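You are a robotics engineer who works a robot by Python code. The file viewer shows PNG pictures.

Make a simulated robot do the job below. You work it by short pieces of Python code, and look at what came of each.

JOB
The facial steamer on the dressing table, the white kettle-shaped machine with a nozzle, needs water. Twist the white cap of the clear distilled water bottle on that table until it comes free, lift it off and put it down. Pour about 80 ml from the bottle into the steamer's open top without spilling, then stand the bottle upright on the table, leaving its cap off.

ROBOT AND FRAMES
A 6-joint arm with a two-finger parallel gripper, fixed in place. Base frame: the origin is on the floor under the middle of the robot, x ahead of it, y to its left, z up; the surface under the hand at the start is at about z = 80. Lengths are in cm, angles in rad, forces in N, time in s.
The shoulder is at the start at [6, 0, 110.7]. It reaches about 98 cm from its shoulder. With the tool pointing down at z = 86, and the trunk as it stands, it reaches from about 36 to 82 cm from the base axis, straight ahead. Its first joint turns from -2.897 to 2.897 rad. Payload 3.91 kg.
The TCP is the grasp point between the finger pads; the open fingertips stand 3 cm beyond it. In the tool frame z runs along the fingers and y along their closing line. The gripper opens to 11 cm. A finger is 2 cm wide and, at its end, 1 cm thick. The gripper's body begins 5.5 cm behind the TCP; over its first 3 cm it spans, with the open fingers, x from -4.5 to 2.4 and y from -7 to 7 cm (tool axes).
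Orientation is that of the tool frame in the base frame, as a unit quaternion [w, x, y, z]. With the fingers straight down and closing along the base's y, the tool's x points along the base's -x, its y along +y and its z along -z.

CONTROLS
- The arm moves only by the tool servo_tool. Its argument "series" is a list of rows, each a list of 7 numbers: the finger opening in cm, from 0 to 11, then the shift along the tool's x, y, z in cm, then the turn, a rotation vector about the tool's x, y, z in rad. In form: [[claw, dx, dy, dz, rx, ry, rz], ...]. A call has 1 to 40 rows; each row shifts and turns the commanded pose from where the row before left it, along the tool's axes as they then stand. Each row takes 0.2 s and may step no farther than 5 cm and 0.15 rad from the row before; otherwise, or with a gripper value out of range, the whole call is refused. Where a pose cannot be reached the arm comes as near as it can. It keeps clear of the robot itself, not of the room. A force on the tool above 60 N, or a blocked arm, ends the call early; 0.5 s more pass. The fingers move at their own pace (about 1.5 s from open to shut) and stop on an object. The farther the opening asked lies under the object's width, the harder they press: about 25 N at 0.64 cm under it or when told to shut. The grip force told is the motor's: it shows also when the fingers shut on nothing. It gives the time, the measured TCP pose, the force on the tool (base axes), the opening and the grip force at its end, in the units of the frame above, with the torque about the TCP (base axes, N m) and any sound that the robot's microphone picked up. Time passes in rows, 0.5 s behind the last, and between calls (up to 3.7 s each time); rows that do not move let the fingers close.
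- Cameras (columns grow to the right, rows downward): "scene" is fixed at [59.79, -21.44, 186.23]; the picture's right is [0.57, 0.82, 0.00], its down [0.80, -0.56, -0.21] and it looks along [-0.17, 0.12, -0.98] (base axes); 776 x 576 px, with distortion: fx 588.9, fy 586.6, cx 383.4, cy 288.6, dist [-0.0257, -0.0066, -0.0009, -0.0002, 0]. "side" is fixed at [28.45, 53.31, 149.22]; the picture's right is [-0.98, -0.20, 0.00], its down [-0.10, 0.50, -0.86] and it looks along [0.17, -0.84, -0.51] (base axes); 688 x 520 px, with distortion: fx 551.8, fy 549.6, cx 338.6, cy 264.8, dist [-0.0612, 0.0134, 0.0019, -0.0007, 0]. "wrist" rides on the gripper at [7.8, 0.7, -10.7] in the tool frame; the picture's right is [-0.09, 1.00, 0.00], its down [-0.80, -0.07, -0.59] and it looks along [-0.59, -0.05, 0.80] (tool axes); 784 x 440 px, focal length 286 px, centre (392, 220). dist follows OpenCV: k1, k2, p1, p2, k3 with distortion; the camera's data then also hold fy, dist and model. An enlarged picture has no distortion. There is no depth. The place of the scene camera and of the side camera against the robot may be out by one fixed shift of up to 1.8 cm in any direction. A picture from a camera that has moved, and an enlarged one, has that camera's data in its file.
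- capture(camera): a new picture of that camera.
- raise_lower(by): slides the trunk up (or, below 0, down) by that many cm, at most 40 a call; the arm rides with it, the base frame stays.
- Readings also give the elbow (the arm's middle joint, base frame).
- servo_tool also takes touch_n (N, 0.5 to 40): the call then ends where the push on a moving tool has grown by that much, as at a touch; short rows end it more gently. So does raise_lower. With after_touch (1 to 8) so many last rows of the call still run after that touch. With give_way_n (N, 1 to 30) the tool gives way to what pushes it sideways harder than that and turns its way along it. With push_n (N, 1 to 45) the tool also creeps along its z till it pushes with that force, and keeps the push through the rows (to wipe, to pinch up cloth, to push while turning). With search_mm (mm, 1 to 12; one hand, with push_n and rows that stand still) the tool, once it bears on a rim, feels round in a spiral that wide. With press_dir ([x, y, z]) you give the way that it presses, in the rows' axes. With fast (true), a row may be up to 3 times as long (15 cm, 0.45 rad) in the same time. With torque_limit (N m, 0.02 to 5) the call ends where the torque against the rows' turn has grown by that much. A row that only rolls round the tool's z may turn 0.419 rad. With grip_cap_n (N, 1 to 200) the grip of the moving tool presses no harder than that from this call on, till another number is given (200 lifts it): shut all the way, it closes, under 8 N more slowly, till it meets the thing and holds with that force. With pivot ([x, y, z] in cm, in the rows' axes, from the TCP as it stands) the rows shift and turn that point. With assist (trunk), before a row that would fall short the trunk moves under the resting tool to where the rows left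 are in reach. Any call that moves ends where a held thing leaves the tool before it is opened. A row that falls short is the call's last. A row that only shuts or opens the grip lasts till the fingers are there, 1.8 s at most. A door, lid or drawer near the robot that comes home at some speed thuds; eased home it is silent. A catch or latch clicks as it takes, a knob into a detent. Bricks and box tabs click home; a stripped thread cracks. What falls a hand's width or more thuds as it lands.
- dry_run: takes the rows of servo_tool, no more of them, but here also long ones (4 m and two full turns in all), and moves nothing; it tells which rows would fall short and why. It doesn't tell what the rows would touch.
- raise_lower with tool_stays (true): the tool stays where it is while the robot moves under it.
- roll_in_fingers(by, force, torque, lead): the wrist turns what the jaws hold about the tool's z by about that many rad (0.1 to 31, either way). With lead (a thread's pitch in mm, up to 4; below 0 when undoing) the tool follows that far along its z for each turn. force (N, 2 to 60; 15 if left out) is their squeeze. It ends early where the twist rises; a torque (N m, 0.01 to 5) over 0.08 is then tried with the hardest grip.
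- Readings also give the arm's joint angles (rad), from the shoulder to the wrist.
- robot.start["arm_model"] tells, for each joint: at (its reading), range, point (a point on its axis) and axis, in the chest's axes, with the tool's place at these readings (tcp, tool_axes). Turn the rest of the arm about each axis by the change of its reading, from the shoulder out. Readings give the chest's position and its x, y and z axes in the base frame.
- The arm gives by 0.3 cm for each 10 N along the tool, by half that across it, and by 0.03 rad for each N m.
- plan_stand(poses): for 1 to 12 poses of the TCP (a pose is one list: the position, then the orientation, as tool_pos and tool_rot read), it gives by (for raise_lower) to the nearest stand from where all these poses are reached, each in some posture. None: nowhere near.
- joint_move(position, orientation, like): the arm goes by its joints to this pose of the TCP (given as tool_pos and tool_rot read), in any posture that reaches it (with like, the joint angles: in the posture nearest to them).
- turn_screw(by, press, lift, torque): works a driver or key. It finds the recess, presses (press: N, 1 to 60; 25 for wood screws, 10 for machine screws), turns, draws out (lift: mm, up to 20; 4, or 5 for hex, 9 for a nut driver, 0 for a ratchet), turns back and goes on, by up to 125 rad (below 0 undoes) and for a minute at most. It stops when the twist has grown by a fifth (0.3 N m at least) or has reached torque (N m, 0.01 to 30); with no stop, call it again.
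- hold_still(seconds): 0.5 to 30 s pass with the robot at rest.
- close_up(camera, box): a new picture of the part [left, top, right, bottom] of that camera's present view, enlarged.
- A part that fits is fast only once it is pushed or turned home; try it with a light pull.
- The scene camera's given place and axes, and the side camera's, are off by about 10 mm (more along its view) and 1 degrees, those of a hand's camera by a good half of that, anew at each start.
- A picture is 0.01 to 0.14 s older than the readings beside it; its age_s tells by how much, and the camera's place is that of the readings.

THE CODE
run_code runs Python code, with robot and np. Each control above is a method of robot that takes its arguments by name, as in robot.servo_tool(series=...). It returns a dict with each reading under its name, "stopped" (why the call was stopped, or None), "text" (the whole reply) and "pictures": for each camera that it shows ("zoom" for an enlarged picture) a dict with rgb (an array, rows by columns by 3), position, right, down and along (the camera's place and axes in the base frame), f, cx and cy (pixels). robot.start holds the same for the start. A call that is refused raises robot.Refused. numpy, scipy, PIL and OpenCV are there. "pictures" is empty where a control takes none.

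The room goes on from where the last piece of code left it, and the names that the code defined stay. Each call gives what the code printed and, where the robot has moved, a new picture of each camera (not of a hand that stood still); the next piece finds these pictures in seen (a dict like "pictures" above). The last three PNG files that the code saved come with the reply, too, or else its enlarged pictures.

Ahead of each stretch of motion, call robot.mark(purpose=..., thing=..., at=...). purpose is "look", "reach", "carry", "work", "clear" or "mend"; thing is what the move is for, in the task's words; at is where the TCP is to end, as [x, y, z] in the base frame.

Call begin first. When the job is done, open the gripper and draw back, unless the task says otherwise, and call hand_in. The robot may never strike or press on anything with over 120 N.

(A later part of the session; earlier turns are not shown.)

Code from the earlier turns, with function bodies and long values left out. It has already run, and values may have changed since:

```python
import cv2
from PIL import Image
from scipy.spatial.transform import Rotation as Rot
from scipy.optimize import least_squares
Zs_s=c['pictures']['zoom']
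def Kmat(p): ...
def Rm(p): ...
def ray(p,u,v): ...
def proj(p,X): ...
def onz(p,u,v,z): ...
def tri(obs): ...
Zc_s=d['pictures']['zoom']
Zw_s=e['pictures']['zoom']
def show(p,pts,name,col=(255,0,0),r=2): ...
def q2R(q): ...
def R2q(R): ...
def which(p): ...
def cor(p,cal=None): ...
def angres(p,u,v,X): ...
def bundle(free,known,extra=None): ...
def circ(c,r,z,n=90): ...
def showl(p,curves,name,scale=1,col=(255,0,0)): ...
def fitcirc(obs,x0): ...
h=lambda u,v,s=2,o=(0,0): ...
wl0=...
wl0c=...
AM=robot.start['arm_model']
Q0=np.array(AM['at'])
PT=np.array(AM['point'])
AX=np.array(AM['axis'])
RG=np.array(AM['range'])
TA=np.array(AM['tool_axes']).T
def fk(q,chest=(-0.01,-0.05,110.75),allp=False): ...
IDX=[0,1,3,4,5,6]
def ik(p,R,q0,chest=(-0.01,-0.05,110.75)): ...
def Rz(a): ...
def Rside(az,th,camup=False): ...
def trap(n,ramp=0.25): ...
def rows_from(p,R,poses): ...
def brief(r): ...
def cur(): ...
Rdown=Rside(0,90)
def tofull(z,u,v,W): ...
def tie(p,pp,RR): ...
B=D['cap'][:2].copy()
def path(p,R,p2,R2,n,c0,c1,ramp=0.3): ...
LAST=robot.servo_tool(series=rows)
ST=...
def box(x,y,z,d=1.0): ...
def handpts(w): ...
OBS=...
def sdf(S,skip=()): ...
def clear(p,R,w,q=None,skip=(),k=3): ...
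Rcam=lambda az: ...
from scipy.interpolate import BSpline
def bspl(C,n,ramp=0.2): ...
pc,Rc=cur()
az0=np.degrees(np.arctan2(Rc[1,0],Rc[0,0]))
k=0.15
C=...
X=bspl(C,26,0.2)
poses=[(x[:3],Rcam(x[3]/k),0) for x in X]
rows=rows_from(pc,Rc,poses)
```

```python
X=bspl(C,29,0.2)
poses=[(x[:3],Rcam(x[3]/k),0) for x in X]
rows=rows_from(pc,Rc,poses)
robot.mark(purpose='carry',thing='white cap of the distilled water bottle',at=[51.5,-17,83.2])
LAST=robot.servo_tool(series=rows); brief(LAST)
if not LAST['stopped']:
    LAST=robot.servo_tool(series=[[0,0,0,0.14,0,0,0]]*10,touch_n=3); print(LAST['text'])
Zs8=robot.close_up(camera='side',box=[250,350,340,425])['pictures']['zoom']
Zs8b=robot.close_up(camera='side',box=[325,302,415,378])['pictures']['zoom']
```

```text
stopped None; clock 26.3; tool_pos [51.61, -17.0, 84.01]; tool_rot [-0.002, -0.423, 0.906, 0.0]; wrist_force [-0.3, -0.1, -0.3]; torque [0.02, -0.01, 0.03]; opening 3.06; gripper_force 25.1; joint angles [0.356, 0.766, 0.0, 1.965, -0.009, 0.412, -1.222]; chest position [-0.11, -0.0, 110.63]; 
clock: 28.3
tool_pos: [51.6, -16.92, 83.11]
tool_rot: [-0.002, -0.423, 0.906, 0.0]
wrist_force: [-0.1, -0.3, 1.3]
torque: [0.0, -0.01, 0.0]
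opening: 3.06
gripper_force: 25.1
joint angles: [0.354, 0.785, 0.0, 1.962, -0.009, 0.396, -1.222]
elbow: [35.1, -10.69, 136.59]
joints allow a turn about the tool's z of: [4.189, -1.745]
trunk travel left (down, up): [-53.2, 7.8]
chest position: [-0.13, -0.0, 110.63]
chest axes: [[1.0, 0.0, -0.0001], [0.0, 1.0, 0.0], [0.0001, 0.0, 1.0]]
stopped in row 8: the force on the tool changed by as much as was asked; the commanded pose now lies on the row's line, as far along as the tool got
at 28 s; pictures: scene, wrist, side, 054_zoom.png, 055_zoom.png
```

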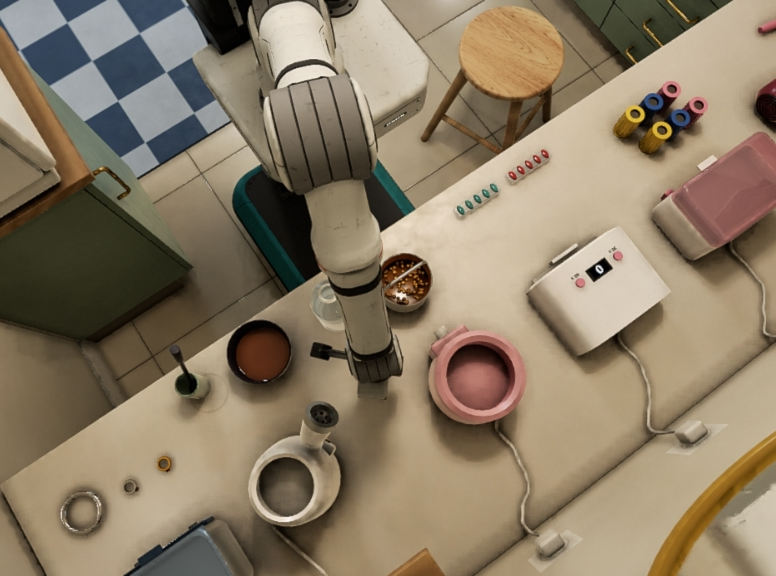

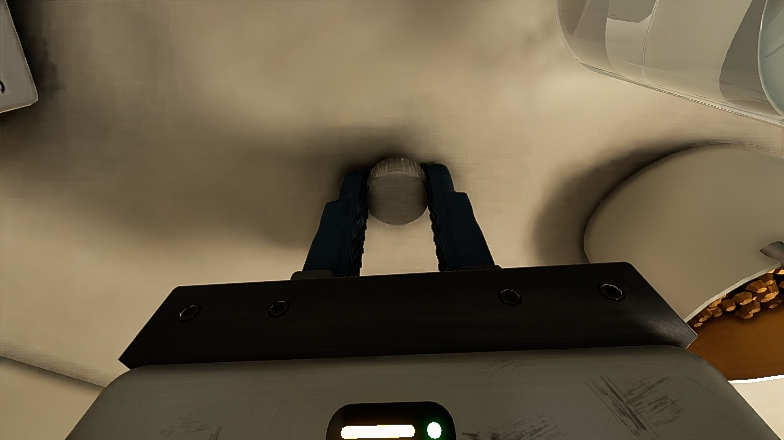

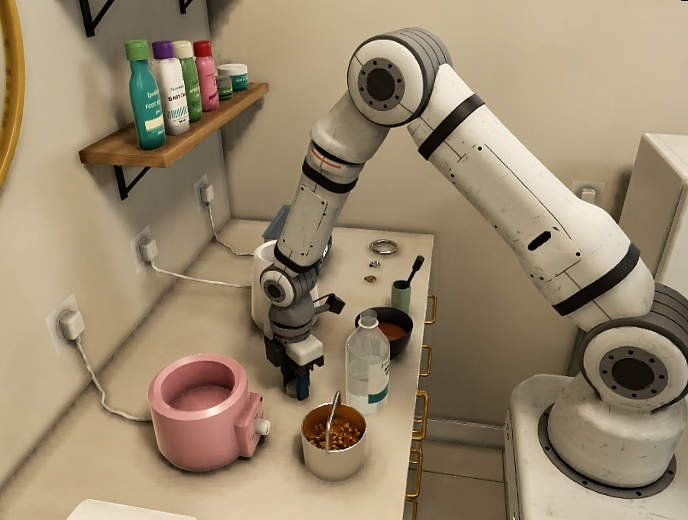

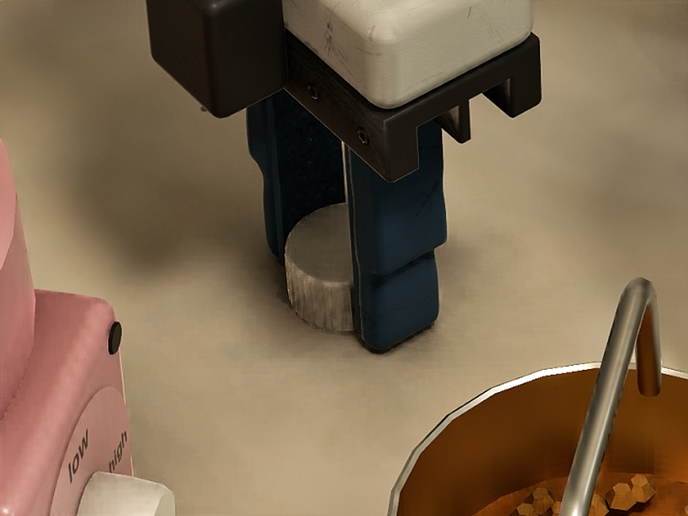

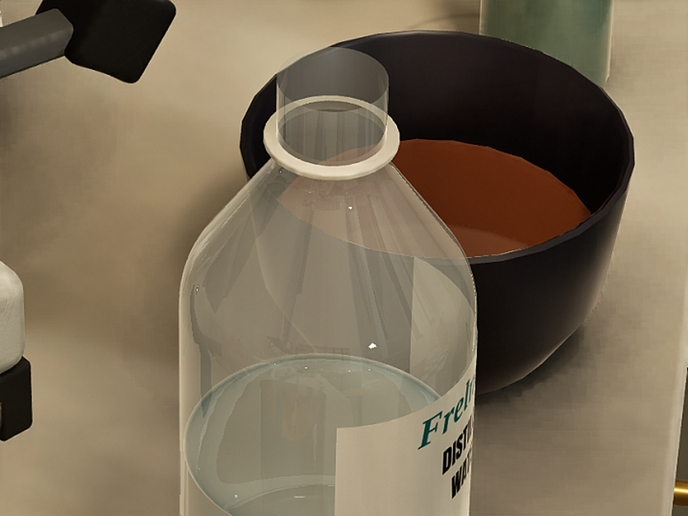

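```python
Z=Zs8b
wl=fitcirc(wl0+wl0c,[39,-16.5,88,3.4]); print('water0',wl[0])
zt=79.87
prof=[(79.87,3.25),(80.3,3.58),(92.3,3.58),(92.9,3.42),(96.6,1.3),(98.8,1.3)]
def silh(p,c,axis,prof,n=400):
    # outline points of a body of revolution (c = point on axis where profile z=0)
    zz=np.linspace(prof[0][0],prof[-1][0],n); rr=np.interp(zz,*zip(*prof)); dr=np.gradient(rr,zz)
    o=cor(p)['position']-c; oz=o@axis; e1=o-oz*axis; d=np.linalg.norm(e1); e1/=d; e2=np.cross(axis,e1)
    cs=(rr+dr*(oz-zz))/d; ok=np.abs(cs)<1; out=[]
    for sg in(1,-1): out.append(c+zz[ok,None]*axis+rr[ok,None]*(cs[ok,None]*e1+sg*np.sqrt(1-cs[ok,None]**2)*e2))
    return np.vstack(out)
B2=B+[0.03,0]
cu=[silh(Z,np.r_[B2,0],np.array([0,0,1.]),prof,120),circ(B2,1.3,98.8,40),circ(B2,1.58,96.95,40),circ(B2,wl[0][3],wl[0][2],60)]
showl(Z,cu,'a.png',2)
Image.fromarray(cv2.resize(Z['rgb'][20:330,160:500],None,fx=4,fy=4,interpolation=cv2.INTER_CUBIC)).save('b.png')
```

```text
water0 [ 38.98  -16.788  87.661   3.443]
at 28 s; pictures: a.png, b.png
```

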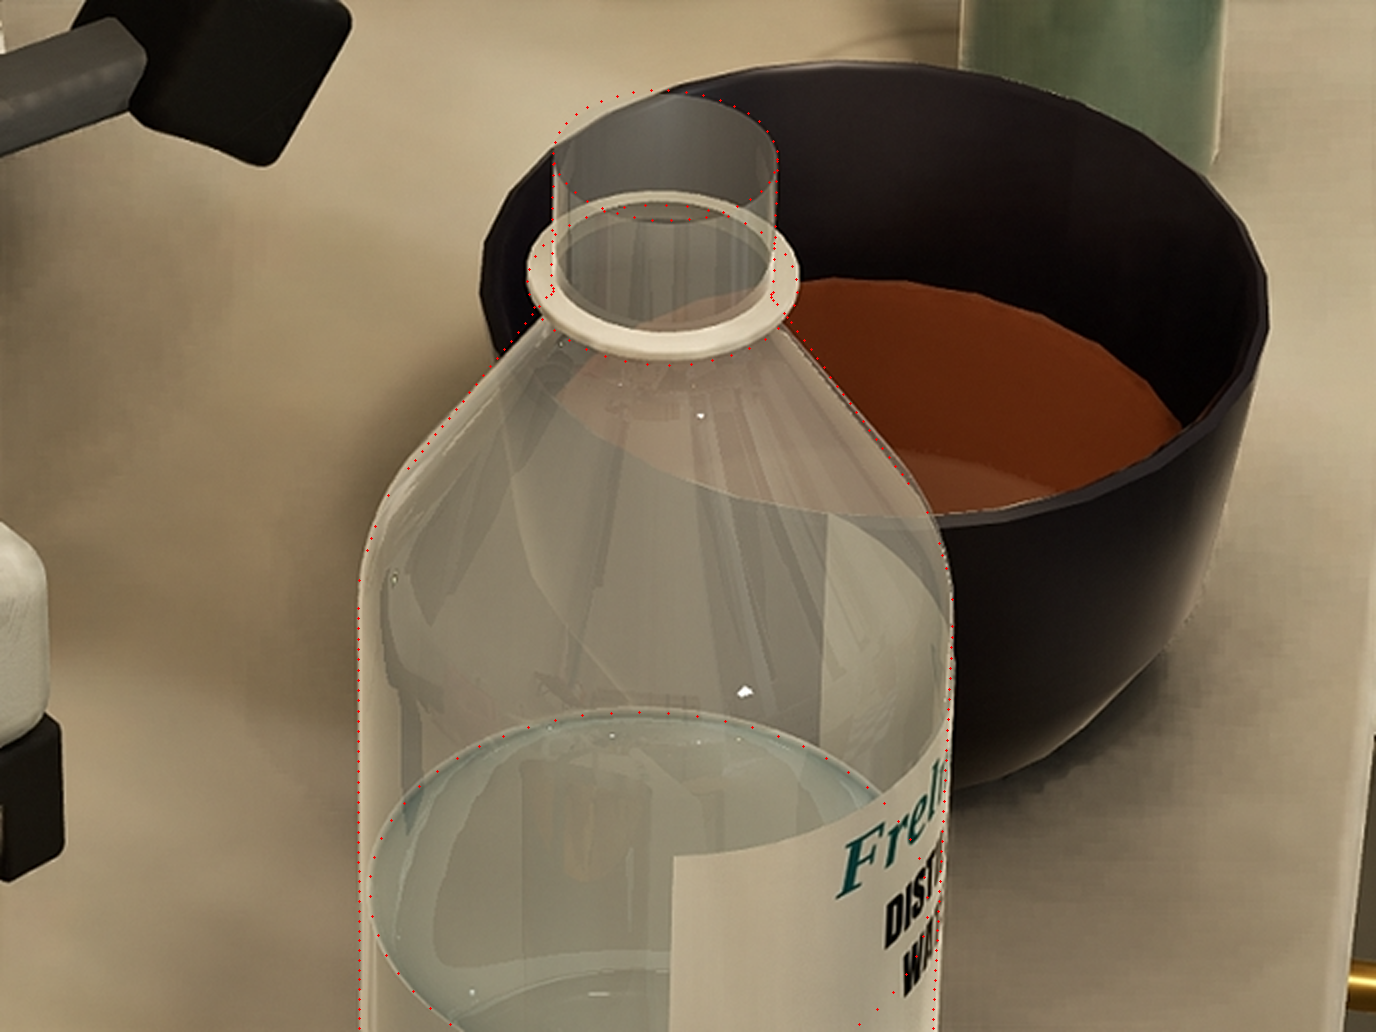

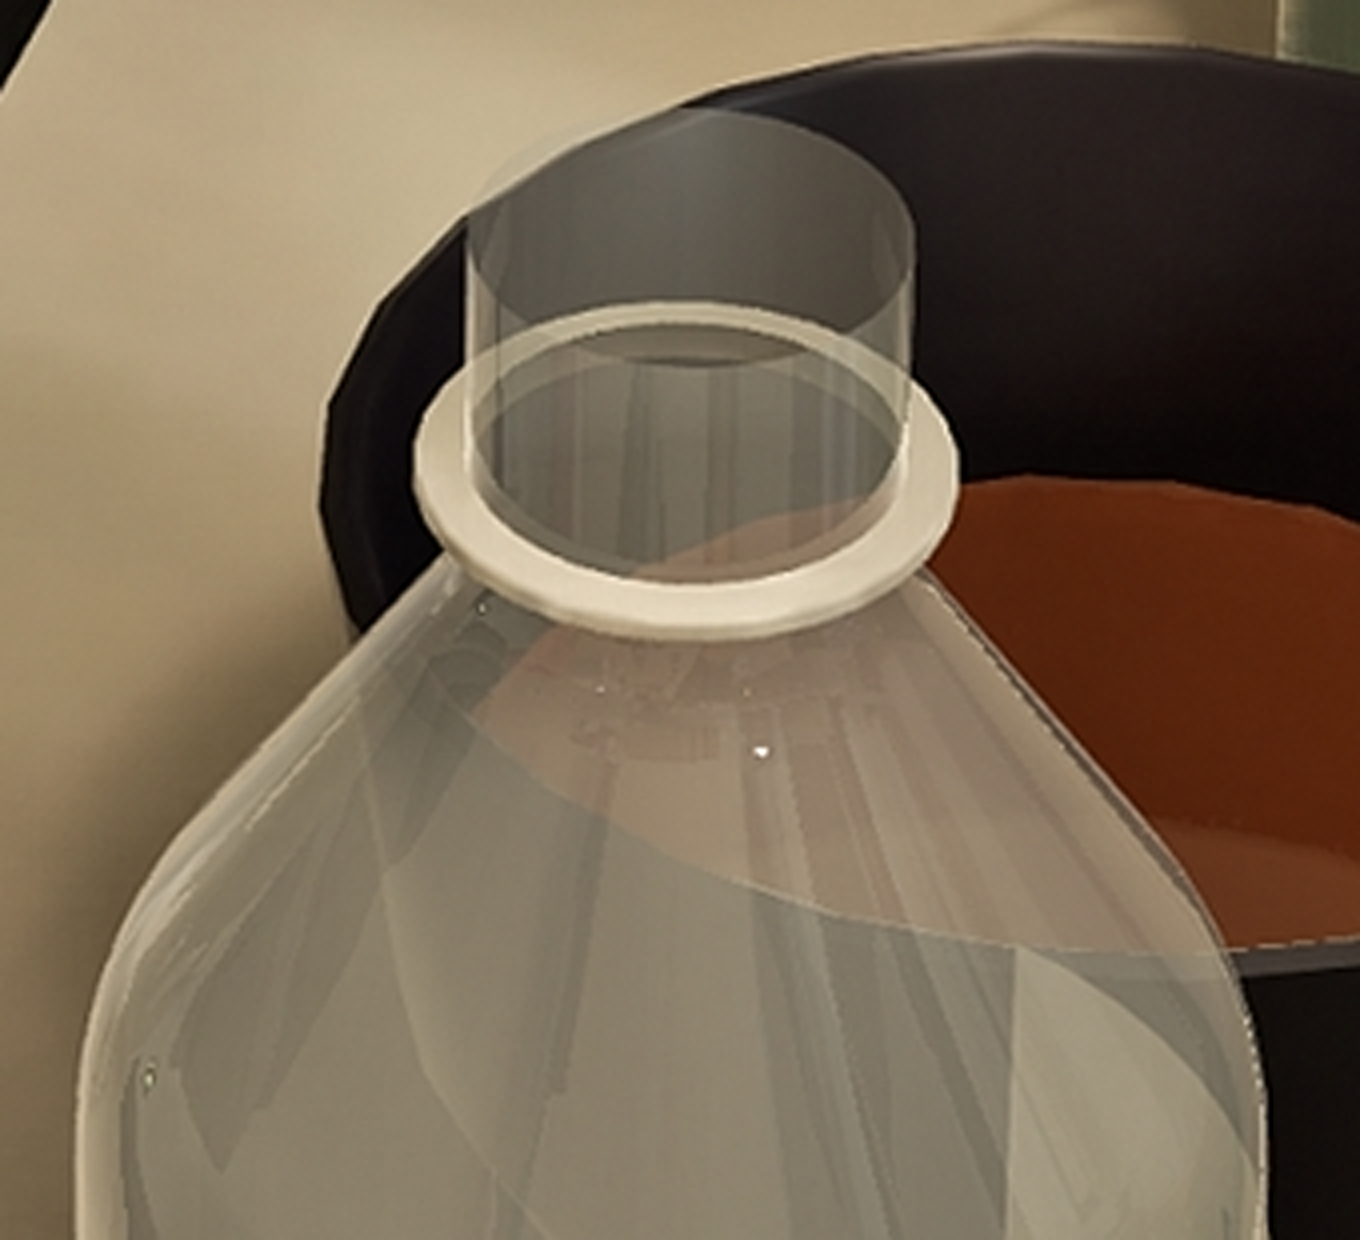

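```python
B=B2.copy()
HB=18.9
pin=[(0.15,3.15),(0.5,3.44),(12.43,3.44),(13.0,3.28),(16.55,1.18),(HB,1.18)]
pout=[(0,3.25),(.43,3.58),(12.43,3.58),(13.03,3.42),(16.6,1.3),(HB,1.3)]
hz=np.linspace(pin[0][0],HB,1500); hr=np.interp(hz,*zip(*pin)); dh=hz[1]-hz[0]
def Vplane(t,lev):   # lev: height of the water plane above the base centre, t: tilt
    a=np.clip((lev-hz*np.cos(t))/max(np.sin(t),1e-6)/hr,-1,1)
    return float(np.sum(hr**2*(np.pi-np.arccos(a)+a*np.sqrt(1-a*a)))*dh)
def Vkeep(t,head=0): return Vplane(t,HB*np.cos(t)-1.18*np.sin(t)+head)
V0=Vplane(0,87.66-zt); print('V0',V0,'full',Vplane(0,30))
for d in range(70,88): print(d,[round(V0-Vkeep(np.radians(d),hd)) for hd in(0,.1,.2,.3)],end=' | ')
print()
def bottlepts():
    return np.array([[0,0,z,r] for z,r in[(3.4,3.6),(5,3.6),(7,3.6),(9,3.6),(11,3.6),(12.2,3.5),(14,2.5),(15.5,1.8),(17,1.6),(18.2,1.4)]]+[[3.5*np.cos(a),3.5*np.sin(a),0,0] for a in np.linspace(0,6.28,16)])
AZ,TH,HG=45,17,9.6
Rg=Rside(AZ,TH); pgr=np.r_[B,zt+HG]-1.0*Rg[:,2]
Rb0=Rz(np.radians(AZ))       # bottle frame: x = approach, y = pour direction
Tb_R=Rb0.T@Rg; Tb_p=Rb0.T@(pgr-np.r_[B,zt])
LIP=np.array([0,1.25,HB])
def pourpose(lip,daz,t):
    Rb=Rz(np.radians(daz-90))@Rot.from_rotvec([-np.radians(t),0,0]).as_matrix()
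    pb=np.array(lip)-Rb@LIP
    return pb+Rb@Tb_p,Rb@Tb_R,pb,Rb
def bclear(pb,Rb,k=2,skip=('bottle','neck')):
    S=bottlepts(); S=np.c_[S[:,:3]@Rb.T+pb,S[:,3]]; o=sdf(S,skip); return [(n,round(float(v),1)) for n,v in sorted(o.items(),key=lambda t:t[1])[:k]]
qg,e=ik(pgr,Rg,[1,.9,0,2.3,-1.8,-1.3,0]); print(qg,e,clear(pgr,Rg,10,qg,skip=('bottle','neck')))
for daz in(30,40,50,60,70,80):
    dv=np.array([np.cos(np.radians(daz)),np.sin(np.radians(daz))]); q=[.6,.8,0,2.1,0,-1.1,-1]
    for t,zl in((60,101),(74,99),(84,98.5)):
        p,R,pb,Rb=pourpose(np.r_[ST[:2]-1.5*dv,zl],daz,t); q,e=ik(p,R,q)
        print(daz,t,p.round(1),q.round(2),round(e,2),clear(p,R,7.1,q,skip=('bottle','neck'),k=2),bclear(pb,Rb))
```

```text
V0 283.02014570192773 full 545.7413075883557
70 [-197, -203, -208, -213] | 71 [-190, -195, -201, -207] | 72 [-181, -187, -194, -200] | 73 [-172, -178, -185, -191] | 74 [-161, -168, -175, -182] | 75 [-148, -156, -164, -172] | 76 [-134, -143, -151, -160] | 77 [-118, -128, -137, -146] | 78 [-101, -111, -120, -130] | 79 [-83, -93, -103, -112] | 80 [-64, -74, -84, -94] | 81 [-44, -55, -65, -75] | 82 [-24, -35, -45, -56] | 83 [-4, -15, -25, -36] | 84 [16, 5, -5, -16] | 85 [36, 26, 15, 4] | 86 [56, 46, 35, 25] | 87 [77, 66, 56, 45] | 
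[ 1.037  0.895  0.     2.273 -1.815 -1.267 -0.027] 2.995765874556659e-14 [('bowl', 2.8), ('table', 3.3), ('pot', 4.9)]
30 60 [ 50.6 -42.6  97.6] [ 0.53  0.82  0.    2.04  0.83 -1.23 -1.27] 0.0 [('steamer1', -0.0), ('nozzle', 0.6)] [('steamer', 0.2), ('steamer1', 0.8)]
30 74 [ 50.1 -42.9  97.7] [ 0.53  0.85  0.    2.04  0.84 -1.32 -1.49] 0.0 [('nozzle', 1.0), ('nozzle2', 1.1)] [('steamer', 0.1), ('steamer1', 0.8)]
30 84 [ 50.  -42.9  98.8] [ 0.53  0.85  0.    2.03  0.84 -1.37 -1.66] 0.0 [('nozzle', 0.9), ('nozzle2', 1.3)] [('steamer', 0.6), ('steamer1', 1.4)]
40 60 [ 51.4 -44.1  97.6] [ 0.61  0.82  0.    2.06  0.56 -1.2  -1.2 ] 0.0 [('steamer1', -0.0), ('steamer', 0.8)] [('steamer', 0.2), ('steamer1', 0.8)]
40 74 [ 51.  -44.5  97.7] [ 0.61  0.85  0.    2.05  0.57 -1.29 -1.43] 0.0 [('steamer1', 1.1), ('steamer', 1.4)] [('steamer', 0.1), ('steamer1', 0.8)]
40 84 [ 50.9 -44.5  98.8] [ 0.61  0.85  0.    2.05  0.58 -1.34 -1.6 ] 0.0 [('steamer', 1.5), ('steamer1', 1.8)] [('steamer', 0.6), ('steamer1', 1.4)]
50 60 [ 52.5 -45.5  97.6] [ 0.69  0.82  0.    2.05  0.29 -1.17 -1.14] 0.0 [('steamer1', -0.0), ('steamer', 0.8)] [('steamer', 0.2), ('steamer1', 0.8)]
50 74 [ 52.2 -45.9  97.7] [ 0.69  0.85  0.    2.04  0.31 -1.25 -1.38] 0.0 [('steamer1', 1.1), ('steamer', 1.4)] [('steamer', 0.1), ('steamer1', 0.8)]
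50 84 [ 52.1 -46.   98.8] [ 0.69  0.85  0.    2.04  0.32 -1.3  -1.55] 0.0 [('steamer', 1.5), ('steamer1', 1.8)] [('steamer', 0.6), ('steamer1', 1.4)]
60 60 [ 53.9 -46.6  97.6] [ 0.77  0.83  0.    2.01  0.02 -1.13 -1.07] 0.0 [('steamer1', -0.0), ('steamer', 0.8)] [('cleaner', -0.0), ('steamer', 0.2)]
60 74 [ 53.6 -47.1  97.7] [ 0.77  0.86  0.    2.01  0.05 -1.22 -1.32] 0.0 [('steamer1', 1.1), ('steamer', 1.4)] [('cleaner', 0.1), ('steamer', 0.1)]
60 84 [ 53.5 -47.2  98.8] [ 0.76  0.86  0.    2.01  0.06 -1.27 -1.49] 0.0 [('steamer', 1.5), ('steamer1', 1.8)] [('steamer', 0.6), ('steamer1', 1.4)]
70 60 [ 55.4 -47.5  97.6] [ 0.83  0.85  0.    1.95 -0.25 -1.09 -0.98] 0.0 [('steamer1', -0.0), ('steamer', 0.8)] [('cleaner', -2.2), ('steamer', 0.2)]
70 74 [ 55.2 -48.   97.7] [ 0.83  0.88  0.    1.94 -0.21 -1.18 -1.24] 0.0 [('steamer1', 1.1), ('steamer', 1.4)] [('cleaner', -1.5), ('steamer', 0.1)]
70 84 [ 55.1 -48.1  98.8] [ 0.83  0.88  0.    1.94 -0.2  -1.23 -1.41] 0.0 [('steamer', 1.5), ('brush', 1.8)] [('cleaner', 0.3), ('steamer', 0.6)]
80 60 [ 57.  -48.1  97.6] [ 0.88  0.88  0.    1.86 -0.51 -1.07 -0.87] 0.0 [('steamer1', -0.0), ('brush', 0.5)] [('cleaner', -3.3), ('steamer', 0.2)]
80 74 [ 56.9 -48.6  97.7] [ 0.88  0.91  0.    1.85 -0.46 -1.14 -1.14] 0.0 [('brush', -0.3), ('steamer1', 1.1)] [('cleaner', -2.4), ('steamer', 0.1)]
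80 84 [ 56.9 -48.7  98.8] [ 0.88  0.91  0.    1.85 -0.44 -1.19 -1.31] 0.0 [('brush', -0.2), ('steamer', 1.5)] [('cleaner', 0.3), ('steamer', 0.6)]
at 28 s; pictures: none, as the robot has not moved
```

```python
pc,Rc=cur(); qc=np.array(LAST['joint angles'])
for zup,back,up in((104,7,0),(106,8,2),(108,8,4),(110,8,2)):
    pu=np.array([51.3,-17,zup]); qu,e=ik(pu,Rc,qc)
    ppre=pgr-back*Rg[:,2]+[0,0,up]; qp,e2=ik(ppre,Rg,qg)
    print(zup,back,up,qu,qp)
    for s in np.linspace(0,1,11):
        q=qu+(qp-qu)*s; p,R=fk(q); print('  ',round(s,1),p.round(1),clear(p,R,10,q,k=2))
```

```text
104 7 0 [ 0.356  0.382  0.     1.922 -0.004  0.84  -1.227] [ 1.206  0.845  0.     2.232 -2.008 -1.3    0.061]
   0.0 [ 51.3 -17.  104. ] [('nozzle', 3.5), ('neck', 5.6)]
   0.1 [ 51.2 -24.1 101.2] [('nozzle', -2.6), ('nozzle2', -0.3)]
   0.2 [ 51.  -29.9  99. ] [('nozzle', -0.0), ('nozzle2', 0.5)]
   0.3 [ 50.6 -34.1  96.9] [('nozzle', -0.3), ('steamer', 0.4)]
   0.4 [ 50.  -36.5  94.8] [('steamer', -0.9), ('steamer1', 0.3)]
   0.5 [ 49.  -37.1  92.8] [('steamer1', -0.9), ('steamer', -0.5)]
   0.6 [ 47.4 -36.   90.9] [('brush', -1.1), ('steamer1', -0.3)]
   0.7 [ 45.1 -33.5  89.5] [('brush', -2.7), ('bowl', -1.2)]
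   0.8 [ 42.  -30.   89.1] [('bowl', -0.5), ('brush', 0.2)]
   0.9 [ 38.1 -26.   89.8] [('bottle', -0.0), ('neck', 1.6)]
   1.0 [ 33.6 -22.2  91.8] [('bottle', 3.1), ('bowl', 3.8)]
106 8 2 [ 0.356  0.354  0.     1.902 -0.004  0.889 -1.228] [ 1.228  0.785  0.     2.241 -2.043 -1.325  0.108]
   0.0 [ 51.3 -17.  106. ] [('nozzle', 3.5), ('neck', 6.6)]
   0.1 [ 51.3 -24.5 103.3] [('nozzle', -2.1), ('nozzle2', 1.7)]
   0.2 [ 51.  -30.6 101.2] [('nozzle', 1.9), ('nozzle2', 1.9)]
   0.3 [ 50.6 -35.   99.3] [('nozzle', 0.4), ('steamer', 3.0)]
   0.4 [ 50.  -37.6  97.3] [('steamer', 1.7), ('steamer1', 3.0)]
   0.5 [ 49.  -38.3  95.3] [('steamer', 0.5), ('steamer1', 1.4)]
   0.6 [ 47.4 -37.2  93.5] [('steamer1', 0.4), ('steamer', 0.9)]
   0.7 [ 45.  -34.7  92.1] [('brush', -2.6), ('bowl', -0.2)]
   0.8 [ 41.8 -31.   91.5] [('brush', -0.2), ('bowl', 0.2)]
   0.9 [ 37.7 -26.9  92.1] [('bottle', 0.8), ('neck', 2.4)]
   1.0 [ 32.9 -22.9  94.1] [('bottle', 3.7), ('neck', 5.3)]
108 8 4 [ 0.356  0.327  0.     1.88  -0.004  0.938 -1.228] [ 1.228  0.73   0.     2.255 -2.051 -1.343  0.145]
   0.0 [ 51.3 -17.  108. ] [('nozzle', 3.6), ('nozzle2', 7.9)]
   0.1 [ 51.3 -24.7 105.3] [('nozzle', -1.0), ('nozzle2', 3.8)]
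   0.2 [ 51.1 -31.  103.3] [('nozzle', 2.9), ('nozzle2', 3.5)]
   0.3 [ 50.8 -35.6 101.5] [('nozzle', 1.6), ('nozzle2', 4.6)]
   0.4 [ 50.2 -38.2  99.6] [('nozzle', 3.3), ('steamer', 4.2)]
   0.5 [ 49.3 -38.9  97.7] [('steamer', 2.7), ('steamer1', 4.0)]
   0.6 [ 47.7 -37.8  95.8] [('steamer', 1.6), ('steamer1', 2.4)]
   0.7 [ 45.3 -35.2  94.3] [('brush', -0.5), ('bowl', 1.9)]
   0.8 [ 42.  -31.4  93.6] [('brush', -0.4), ('bowl', 2.1)]
   0.9 [ 37.9 -27.1  94.2] [('bottle', 0.8), ('neck', 2.4)]
   1.0 [ 32.9 -22.9  96.1] [('bottle', 4.2), ('neck', 5.3)]
110 8 2 [ 0.356  0.303  0.     1.854 -0.004  0.987 -1.228] [ 1.228  0.785  0.     2.241 -2.043 -1.325  0.108]
   0.0 [ 51.3 -17.  110. ] [('nozzle', 4.4), ('nozzle2', 9.4)]
   0.1 [ 51.4 -24.8 106.9] [('nozzle', 0.5), ('nozzle2', 5.3)]
   0.2 [ 51.2 -31.4 104.4] [('nozzle', 2.9), ('nozzle2', 4.4)]
   0.3 [ 50.8 -36.1 102.1] [('nozzle', 1.9), ('nozzle2', 4.9)]
   0.4 [ 50.2 -38.9  99.7] [('nozzle', 3.6), ('steamer', 4.1)]
   0.5 [ 49.2 -39.7  97.2] [('steamer', 2.3), ('steamer1', 3.5)]
   0.6 [ 47.6 -38.6  94.8] [('steamer', 1.5), ('steamer1', 1.5)]
   0.7 [ 45.2 -35.8  92.8] [('brush', -1.5), ('bowl', 0.5)]
   0.8 [ 41.9 -31.8  91.8] [('brush', -0.6), ('bowl', 0.3)]
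   0.9 [ 37.8 -27.3  92.2] [('bottle', 1.1), ('brush', 2.7)]
   1.0 [ 32.9 -22.9  94.1] [('bottle', 3.7), ('neck', 5.3)]
at 28 s; pictures: none, as the robot has not moved
```

```python
import time
AXn=AX/np.maximum(np.linalg.norm(AX,axis=1,keepdims=True),1e-9)
CH=np.array([-0.05,-0.03,110.7])
def fkv(Q):
    n=len(Q);R=np.tile(np.eye(3),(n,1,1));t=np.zeros((n,3));ps=[]
    for i in range(7):
        ps.append(R@PT[i]+t+CH)
        if i==2: continue
        Ri=Rot.from_rotvec(np.outer(Q[:,i]-Q0[i],AXn[i])).as_matrix()
        t=np.einsum('nij,nj->ni',R,PT[i]-Ri@PT[i])+t; R=R@Ri
    return R@np.array(AM['tcp'])+t+CH,R@TA,ps
def handsph(w):
    S=[[0,s*(w/2+.7),z,1.3] for s in(1,-1) for z in(2,0,-2,-4)]+[[0,y,z,2.9] for y in(-3.7,0,3.7) for z in(-7.5,-9)]+[[-3,0,-8.5,2.8],[8.4,.7,-12.3,2.7],[5.5,.5,-13,1.8],[0,0,-14,4.4],[0,0,-17,4.4],[0,0,-20.5,6]]
    return np.array(S)
def sdfv(X,rad,skip=()):
    O=np.array([v for n,v in OBS.items() if n not in skip])
    dr=np.hypot(X[...,0,None]-O[:,0],X[...,1,None]-O[:,1])-O[:,2]; dz=X[...,2,None]-O[:,3]
    d=np.where((dr>0)|(dz>0),np.hypot(np.maximum(dr,0),np.maximum(dz,0)),np.maximum(dr,dz))
    return d.min(-1)-rad
pu=np.array([51.55,-16.95,90.]); qu,_=ik(pu,Rc,qc,CH); qc2,_=ik(pc,Rc,qc,CH)
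ppre=pgr-7*Rg[:,2]; qp,_=ik(ppre,Rg,qg,CH)
NC=10; kn=np.r_[np.zeros(3),np.linspace(0,1,NC-2),np.ones(3)]; U=np.linspace(0,1,45)
BM=BSpline.design_matrix(U,kn,3).toarray()
def ctrl(x):
    Cq=np.zeros((NC,7));Cq[0]=qc2;Cq[1]=qu;Cq[-1]=qp;Cq[2:-1][:,IDX]=x.reshape(-1,6);return Cq
Wd=np.interp(U,[0,.2,.7,1],[5,5,10.5,10.5]); HS=np.array([handsph(w) for w in Wd])
def resid(x):
    Q=BM@ctrl(x);p,R,ps=fkv(Q)
    X=np.einsum('nij,nkj->nki',R,HS[:,:,:3])+p[:,None]
    d=sdfv(X,HS[:,:,3])
    return np.r_[np.diff(p,axis=0).ravel()*.7,np.diff(ps[5],axis=0).ravel()*.3,np.diff(Q,axis=0).ravel()*9,np.diff(p,2,axis=0).ravel()*3,np.diff(Q,2,axis=0).ravel()*60,np.maximum(0,4.2-d).ravel()*2]
x0=np.array([ik(np.array([51.5,-17,108.]),Rc,qc)[0]*(1-s)+qp*s-np.array([0,.35*np.sin(np.pi*s),0,0,0,0,0]) for s in np.linspace(0,1,NC-2)[:-1]])[:,IDX].ravel()
t0=time.time(); sol=least_squares(resid,x0,bounds=(np.tile(RG[IDX,0]+.05,NC-3),np.tile(RG[IDX,1]-.05,NC-3)),max_nfev=40); print(time.time()-t0,sol.cost)
Cq=ctrl(sol.x); Qs=BM@Cq
for q,w in list(zip(Qs,Wd))[::2]:
    p,R=fk(q,CH); print(q.round(2),p.round(1),clear(p,R,w,q,k=2))
```

```text
0.8734517097473145 65.49391609217122
[ 0.35  0.79  0.    1.96 -0.01  0.4  -1.22] [ 51.6 -16.9  83.1] [('table', 0.1), ('bottle', 2.9)]
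[ 0.34  0.66  0.    1.98 -0.04  0.48 -1.22] [ 51.8 -16.7  88.6] [('bottle', 3.3), ('nozzle', 3.5)]
[ 0.31  0.57  0.    2.02 -0.14  0.51 -1.22] [ 51.7 -16.2  92.4] [('neck', 4.6), ('nozzle', 4.7)]
[ 0.29  0.5   0.    2.06 -0.26  0.49 -1.22] [ 51.6 -16.   95. ] [('neck', 4.2), ('bottle', 5.1)]
[ 0.28  0.44  0.    2.1  -0.39  0.45 -1.22] [ 51.3 -16.5  97.1] [('neck', 4.4), ('bottle', 4.9)]
[ 0.29  0.38  0.    2.15 -0.53  0.39 -1.21] [ 50.8 -17.3  98.9] [('neck', 4.9), ('bottle', 5.0)]
[ 0.31  0.33  0.    2.2  -0.67  0.32 -1.19] [ 50.2 -18.4 100.4] [('bottle', 4.9), ('neck', 4.9)]
[ 0.34  0.28  0.    2.25 -0.81  0.25 -1.18] [ 49.4 -19.3 101.6] [('neck', 4.3), ('nozzle', 4.5)]
[ 0.38  0.24  0.    2.3  -0.95  0.17 -1.16] [ 48.6 -20.2 102.4] [('neck', 4.0), ('nozzle', 4.1)]
[ 0.43  0.21  0.    2.34 -1.09  0.09 -1.12] [ 47.5 -20.9 102.9] [('nozzle', 4.0), ('neck', 4.0)]
[ 0.49  0.19  0.    2.37 -1.21  0.01 -1.08] [ 46.3 -21.7 103. ] [('nozzle', 3.9), ('neck', 4.1)]
[ 0.55  0.19  0.    2.4  -1.33 -0.07 -1.02] [ 44.9 -22.4 102.7] [('nozzle', 3.9), ('neck', 4.4)]
[ 0.63  0.19  0.    2.42 -1.43 -0.16 -0.96] [ 43.4 -23.1 102.1] [('nozzle', 4.2), ('neck', 4.6)]
[ 0.7   0.2   0.    2.43 -1.53 -0.25 -0.88] [ 41.8 -23.8 101.3] [('bottle', 4.3), ('nozzle', 4.7)]
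[ 0.78  0.23  0.    2.44 -1.62 -0.35 -0.79] [ 40.3 -24.3 100.4] [('bottle', 4.0), ('neck', 5.4)]
[ 0.86  0.26  0.    2.44 -1.7  -0.45 -0.7 ] [ 38.8 -24.7  99.3] [('bottle', 3.9), ('neck', 5.5)]
[ 0.94  0.31  0.    2.43 -1.78 -0.56 -0.6 ] [ 37.5 -24.8  98.2] [('bottle', 4.0), ('neck', 5.6)]
[ 1.01  0.38  0.    2.41 -1.84 -0.67 -0.5 ] [ 36.2 -24.8  97. ] [('bottle', 3.9), ('neck', 5.5)]
[ 1.07  0.45  0.    2.38 -1.9  -0.79 -0.39] [ 35.  -24.6  95.8] [('bottle', 4.0), ('neck', 5.6)]
[ 1.13  0.54  0.    2.35 -1.95 -0.91 -0.28] [ 34.1 -24.3  94.7] [('bottle', 4.0), ('brush', 5.6)]
[ 1.17  0.63  0.    2.31 -1.99 -1.04 -0.17] [ 33.4 -23.9  93.6] [('bottle', 4.1), ('neck', 5.7)]
[ 1.2   0.73  0.    2.27 -2.01 -1.17 -0.05] [ 33.2 -23.2  92.7] [('bottle', 3.8), ('bowl', 5.0)]
[ 1.21  0.84  0.    2.23 -2.01 -1.3   0.06] [ 33.6 -22.2  91.8] [('bottle', 3.2), ('bowl', 3.8)]
at 28 s; pictures: none, as the robot has not moved
```

```python
sp=BSpline(kn,Cq,3); uu=np.linspace(0,1,600); pq,Rq,_=fkv(sp(uu))
ds=np.sqrt((np.linalg.norm(np.diff(pq,axis=0),axis=1)/2.5)**2+(np.linalg.norm(np.diff(sp(uu),axis=0),axis=1)/0.17)**2); L=np.r_[0,np.cumsum(ds)]; print(L[-1])
un=np.interp(trap(36,0.12)*L[-1],L,uu); Qn=sp(un); pn,Rn,_=fkv(Qn)
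posesA=[(p,R,float(np.interp(u,[0,.2,.7,1],[5,5,10.5,10.5]))) for p,R,u in zip(pn,Rn,un)]
rowsA=rows_from(pc,Rc,posesA); A=np.array(rowsA); print(np.linalg.norm(A[:,1:4],axis=1).max(),np.linalg.norm(A[:,4:],axis=1).max())
print(Qn[:,5].round(3))
dr=robot.dry_run(series=rowsA+[[10.5,0,0,3.5,0,0,0]]*2); print({k:v for k,v in dr.items() if k!='pictures'})
dr=robot.dry_run(series=rowsA+[[10.5,0,0,0,0,0,-.4]]*4); print(dr['text'])
```

```text
29.744736239370162
2.142756880502115 0.16262481562032588
[ 0.403  0.417  0.438  0.465  0.491  0.506  0.506  0.49   0.461  0.422  0.377  0.327  0.273  0.216  0.156  0.093  0.028 -0.038 -0.105 -0.172 -0.241
 -0.311 -0.384 -0.458 -0.535 -0.614 -0.694 -0.777 -0.862 -0.949 -1.038 -1.13  -1.205 -1.259 -1.291 -1.301]
{'stopped': None, 'text': 'every row is in reach', 'every row is in reach': ''}
every row is in reach
at 28 s; pictures: scene, wrist, side
```

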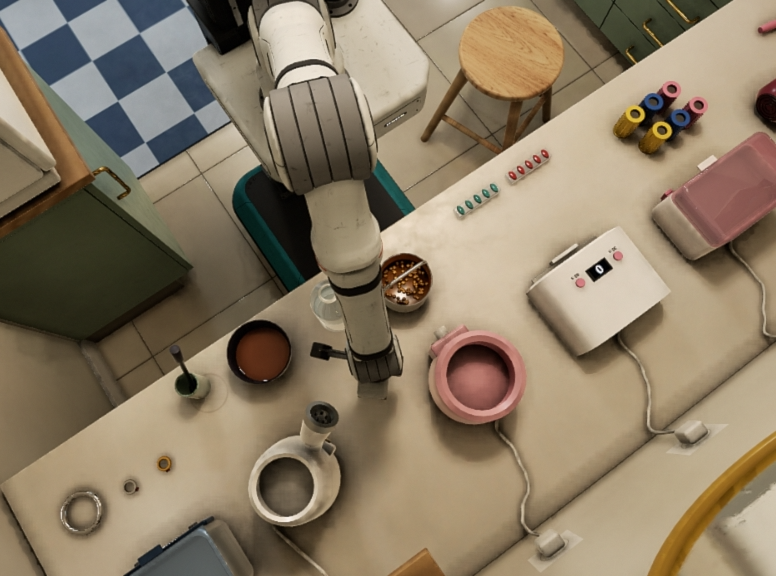

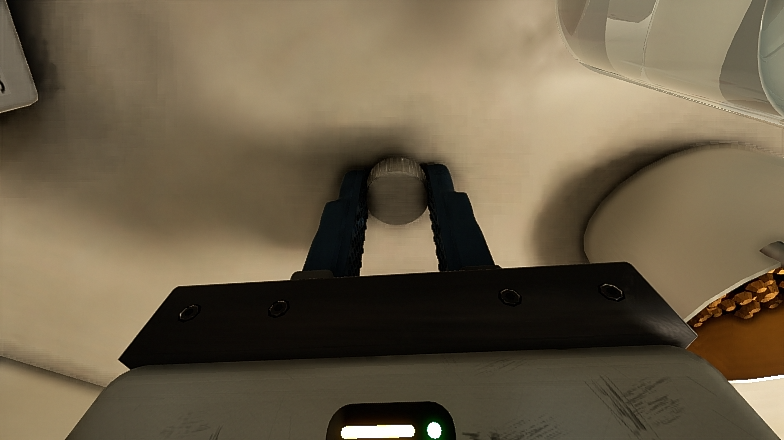

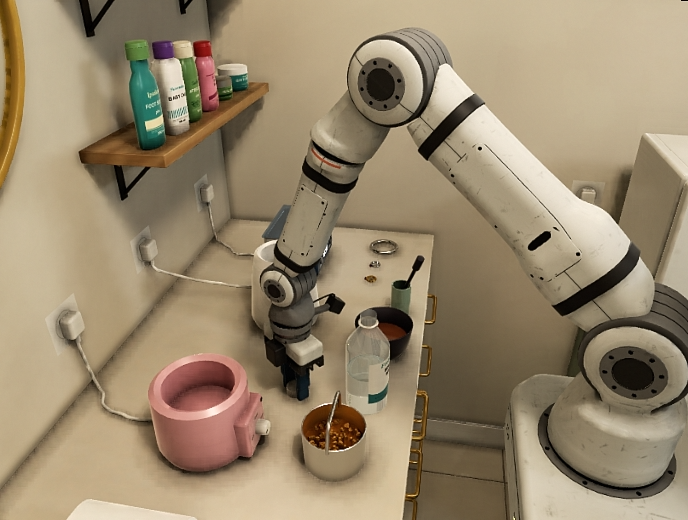

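```python
def seg(u0,u1,n,ramp):
    l0,l1=np.interp([u0,u1],uu,L); un=np.interp(l0+(l1-l0)*trap(n,ramp),L,uu); Qn=sp(un); pn,Rn,_=fkv(Qn)
    return [(p,R,float(np.interp(u,[0,.2,.7,1],[5,5,10.5,10.5]))) for p,R,u in zip(pn,Rn,un)],Qn
P1,_=seg(0,0.07,7,0.25); P2,Qn=seg(0.07,1,38,0.11)
r1=[[5,0,0,0,0,0,0]]+rows_from(pc,Rc,P1); r2=rows_from(P1[-1][0],P1[-1][1],P2)
mx=np.linalg.norm(np.array(r2)[:,4:],axis=1).max(); print(mx); assert mx<0.15
robot.mark(purpose='clear',thing='white cap of the distilled water bottle',at=[round(float(v),1) for v in P1[-1][0]])
LAST=robot.servo_tool(series=r1); brief(LAST)
dr=robot.dry_run(series=r2+[[10.5,0,0,0,0,0,-1.5]]); print(dr['text'])
if not LAST['stopped'] and dr['text'].startswith('every row'):
    robot.mark(purpose='reach',thing='distilled water bottle',at=[round(float(v),1) for v in pgr])
    LAST=robot.servo_tool(series=r2); print(LAST['text'])
    CMD=(P2[-1][0],P2[-1][1]); print(CMD[0],np.round(R2q(CMD[1]),3))
```

```text
0.1363263724404762
stopped None; clock 30.8; tool_pos [51.72, -16.56, 90.91]; tool_rot [-0.005, -0.468, 0.883, -0.025]; wrist_force [-0.5, -0.6, -1.1]; torque [0.0, -0.02, 0.0]; opening 5.06; gripper_force 0.1; joint angles [0.33, 0.609, 0.0, 2.0, -0.084, 0.506, -1.23]; chest position [-0.12, 0.01, 110.63]; 
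every row is in reach
clock: 38.7
tool_pos: [33.52, -22.33, 91.89]
tool_rot: [0.549, -0.308, 0.742, 0.23]
wrist_force: [0.0, 0.1, 1.0]
torque: [-0.02, -0.04, 0.01]
opening: 10.35
gripper_force: 0.1
joint angles: [1.208, 0.843, 0.0, 2.229, -2.016, -1.304, 0.07]
elbow: [17.71, -30.28, 134.43]
joints allow a turn about the tool's z of: [2.793, -2.967]
trunk travel left (down, up): [-53.2, 7.8]
chest position: [-0.13, -0.01, 110.63]
chest axes: [[1.0, 0.0, -0.0001], [0.0, 1.0, 0.0001], [0.0001, -0.0001, 1.0]]
[ 33.611 -22.225  91.809] [ 0.55  -0.308  0.743  0.228]
at 39 s; pictures: scene, wrist, side
```

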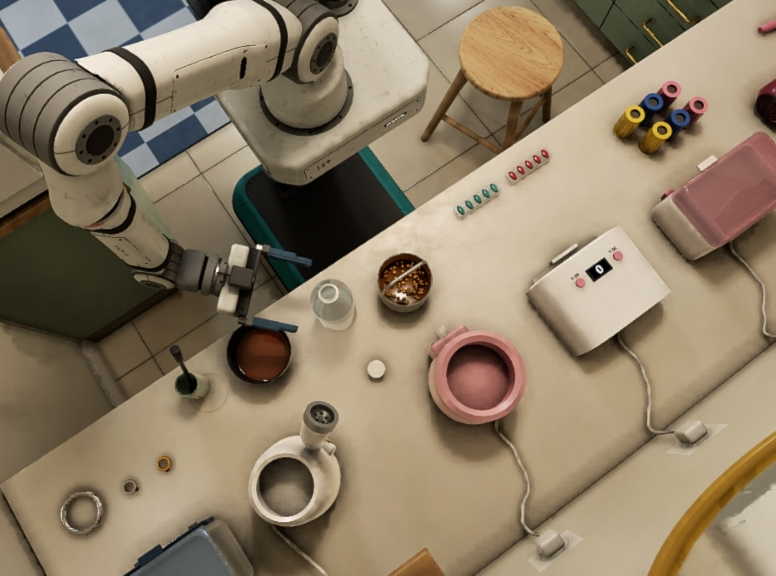

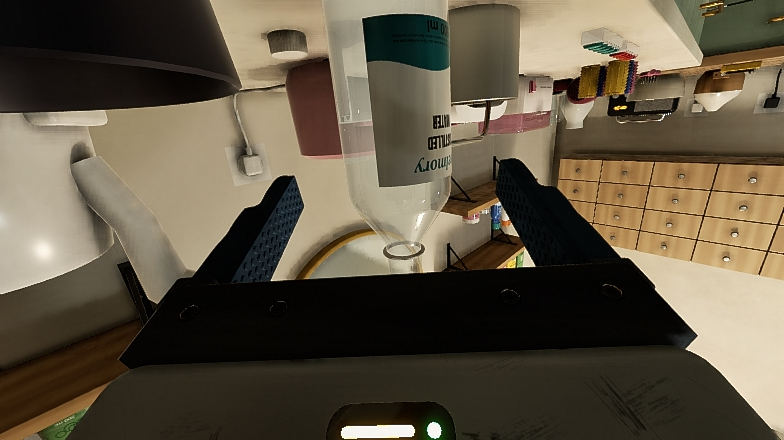

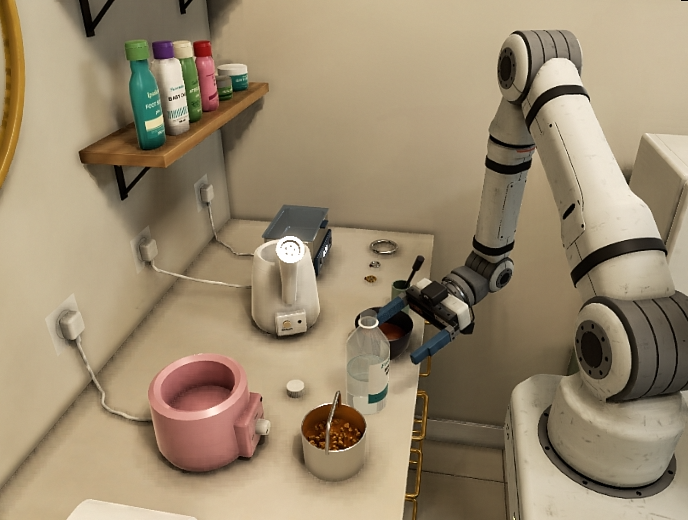

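```python
def est():
    p,R=cur(); pf,Rf=fk(LAST['joint angles'],np.array(LAST['chest position']))
    Re=Rot.from_matrix([R,Rf]).mean().as_matrix(); return (p+pf)/2,Re
pe,Re=est(); print(pe,Re)
W2=tie(dict(seen['wrist']),pe,Re)
up=np.array([0,0,1.])
showl(W2,[silh(W2,np.r_[B,zt],up,pout,100),circ(B,1.58,97.0,30),circ(B,3.44,87.66,50),circ((38.15,-31.85),5.55,86.2,120),circ(ST,5.3,ST[2],90)],'a.png',2)
print(clear(pgr,Rg,10.4,qg,skip=('bottle','neck')))
```

```text
[ 33.465 -22.307  91.854] [[-0.208 -0.71   0.673]
 [-0.204  0.705  0.679]
 [-0.957  0.004 -0.291]]
[('bowl', 2.8), ('table', 3.3), ('pot', 4.9)]
at 39 s; pictures: a.png
```

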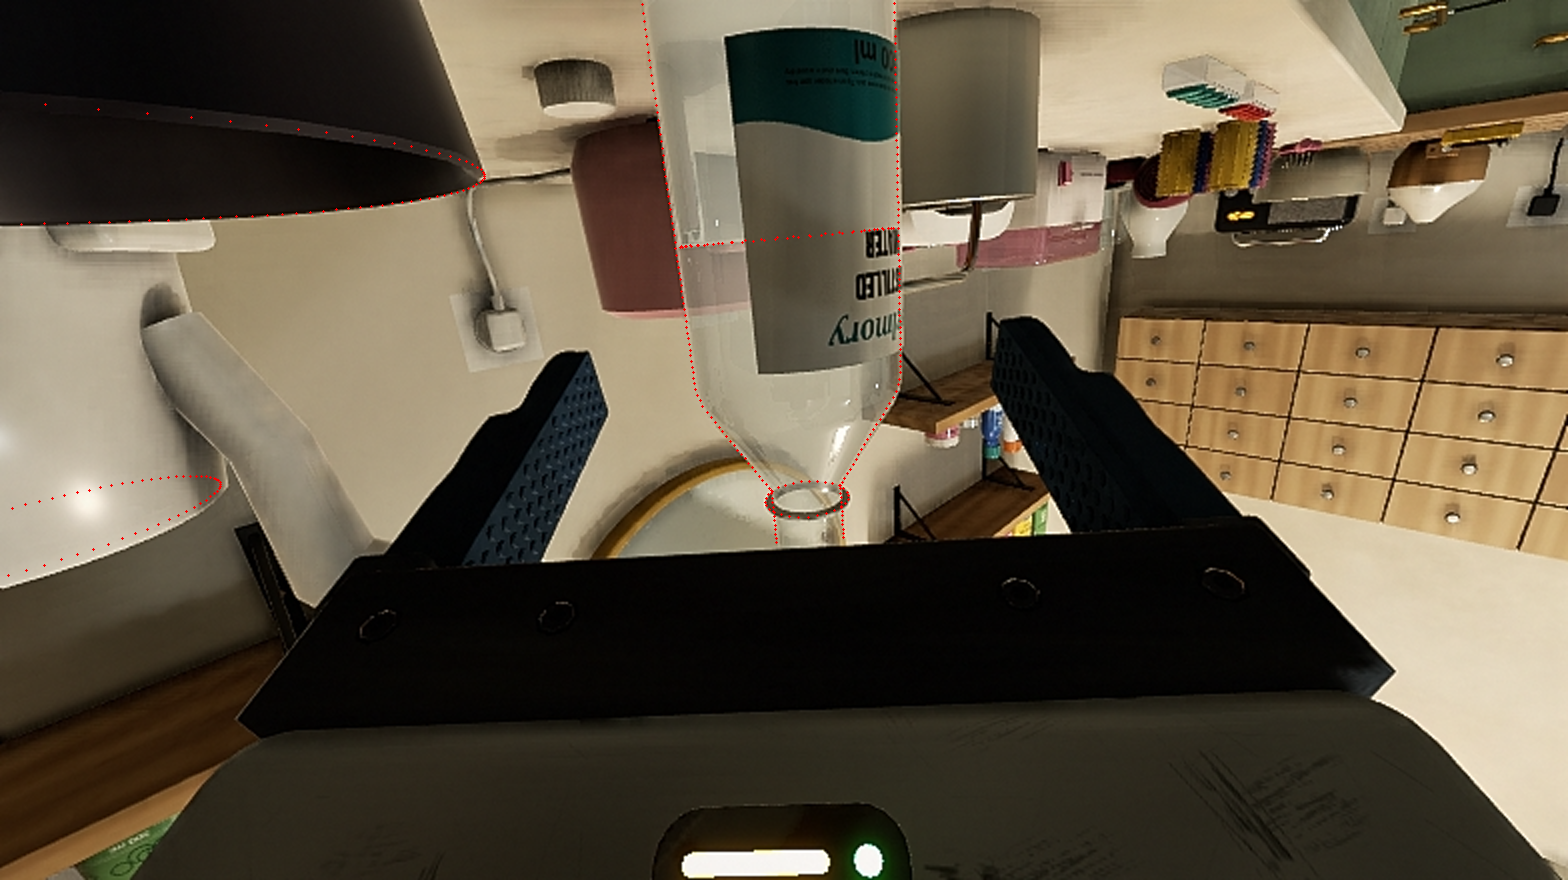

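```python
poses=path(pe,Re,pgr,Rg,8,10.4,9.4)
rows=rows_from(pe,Re,poses)+[[0,0,0,0,0,0,0]]*3
LAST=robot.servo_tool(series=rows,grip_cap_n=18); print(LAST['text'])
pe,Re=est(); print(pe,pgr)
W3=tie(dict(robot.capture(camera='wrist')['pictures']['wrist']),pe,Re)
showl(W3,[silh(W3,np.r_[B,zt],up,pout,100),circ(B,1.58,97.0,30),circ(B,3.44,87.66,50)],'a.png',2)
Zs9=robot.close_up(camera='side',box=[320,280,420,420])['pictures']['zoom']
showl(Zs9,[silh(Zs9,np.r_[B,zt],up,pout,100),circ(B,1.58,97.0,30),circ(B,3.44,87.66,50)],'b.png',2)
```

```text
clock: 42.4
tool_pos: [38.54, -17.38, 89.76]
tool_rot: [0.552, -0.307, 0.742, 0.225]
wrist_force: [0.8, -0.1, 1.9]
mean force: [-0.03, -0.05, 0.97]
torque: [-0.01, -0.07, 0.02]
opening: 7.08
gripper_force: 14.7
joint angles: [1.035, 0.895, 0.0, 2.272, -1.805, -1.271, -0.033]
elbow: [23.03, -29.11, 133.13]
joints allow a turn about the tool's z of: [2.967, -2.967]
trunk travel left (down, up): [-53.2, 7.8]
chest position: [-0.14, -0.0, 110.63]
chest axes: [[1.0, 0.0, 0.0], [0.0, 1.0, 0.0], [0.0, 0.0, 1.0]]
[ 38.483 -17.461  89.737] [ 38.344 -17.492  89.762]
at 42 s; pictures: scene, wrist, side, a.png, b.png
```

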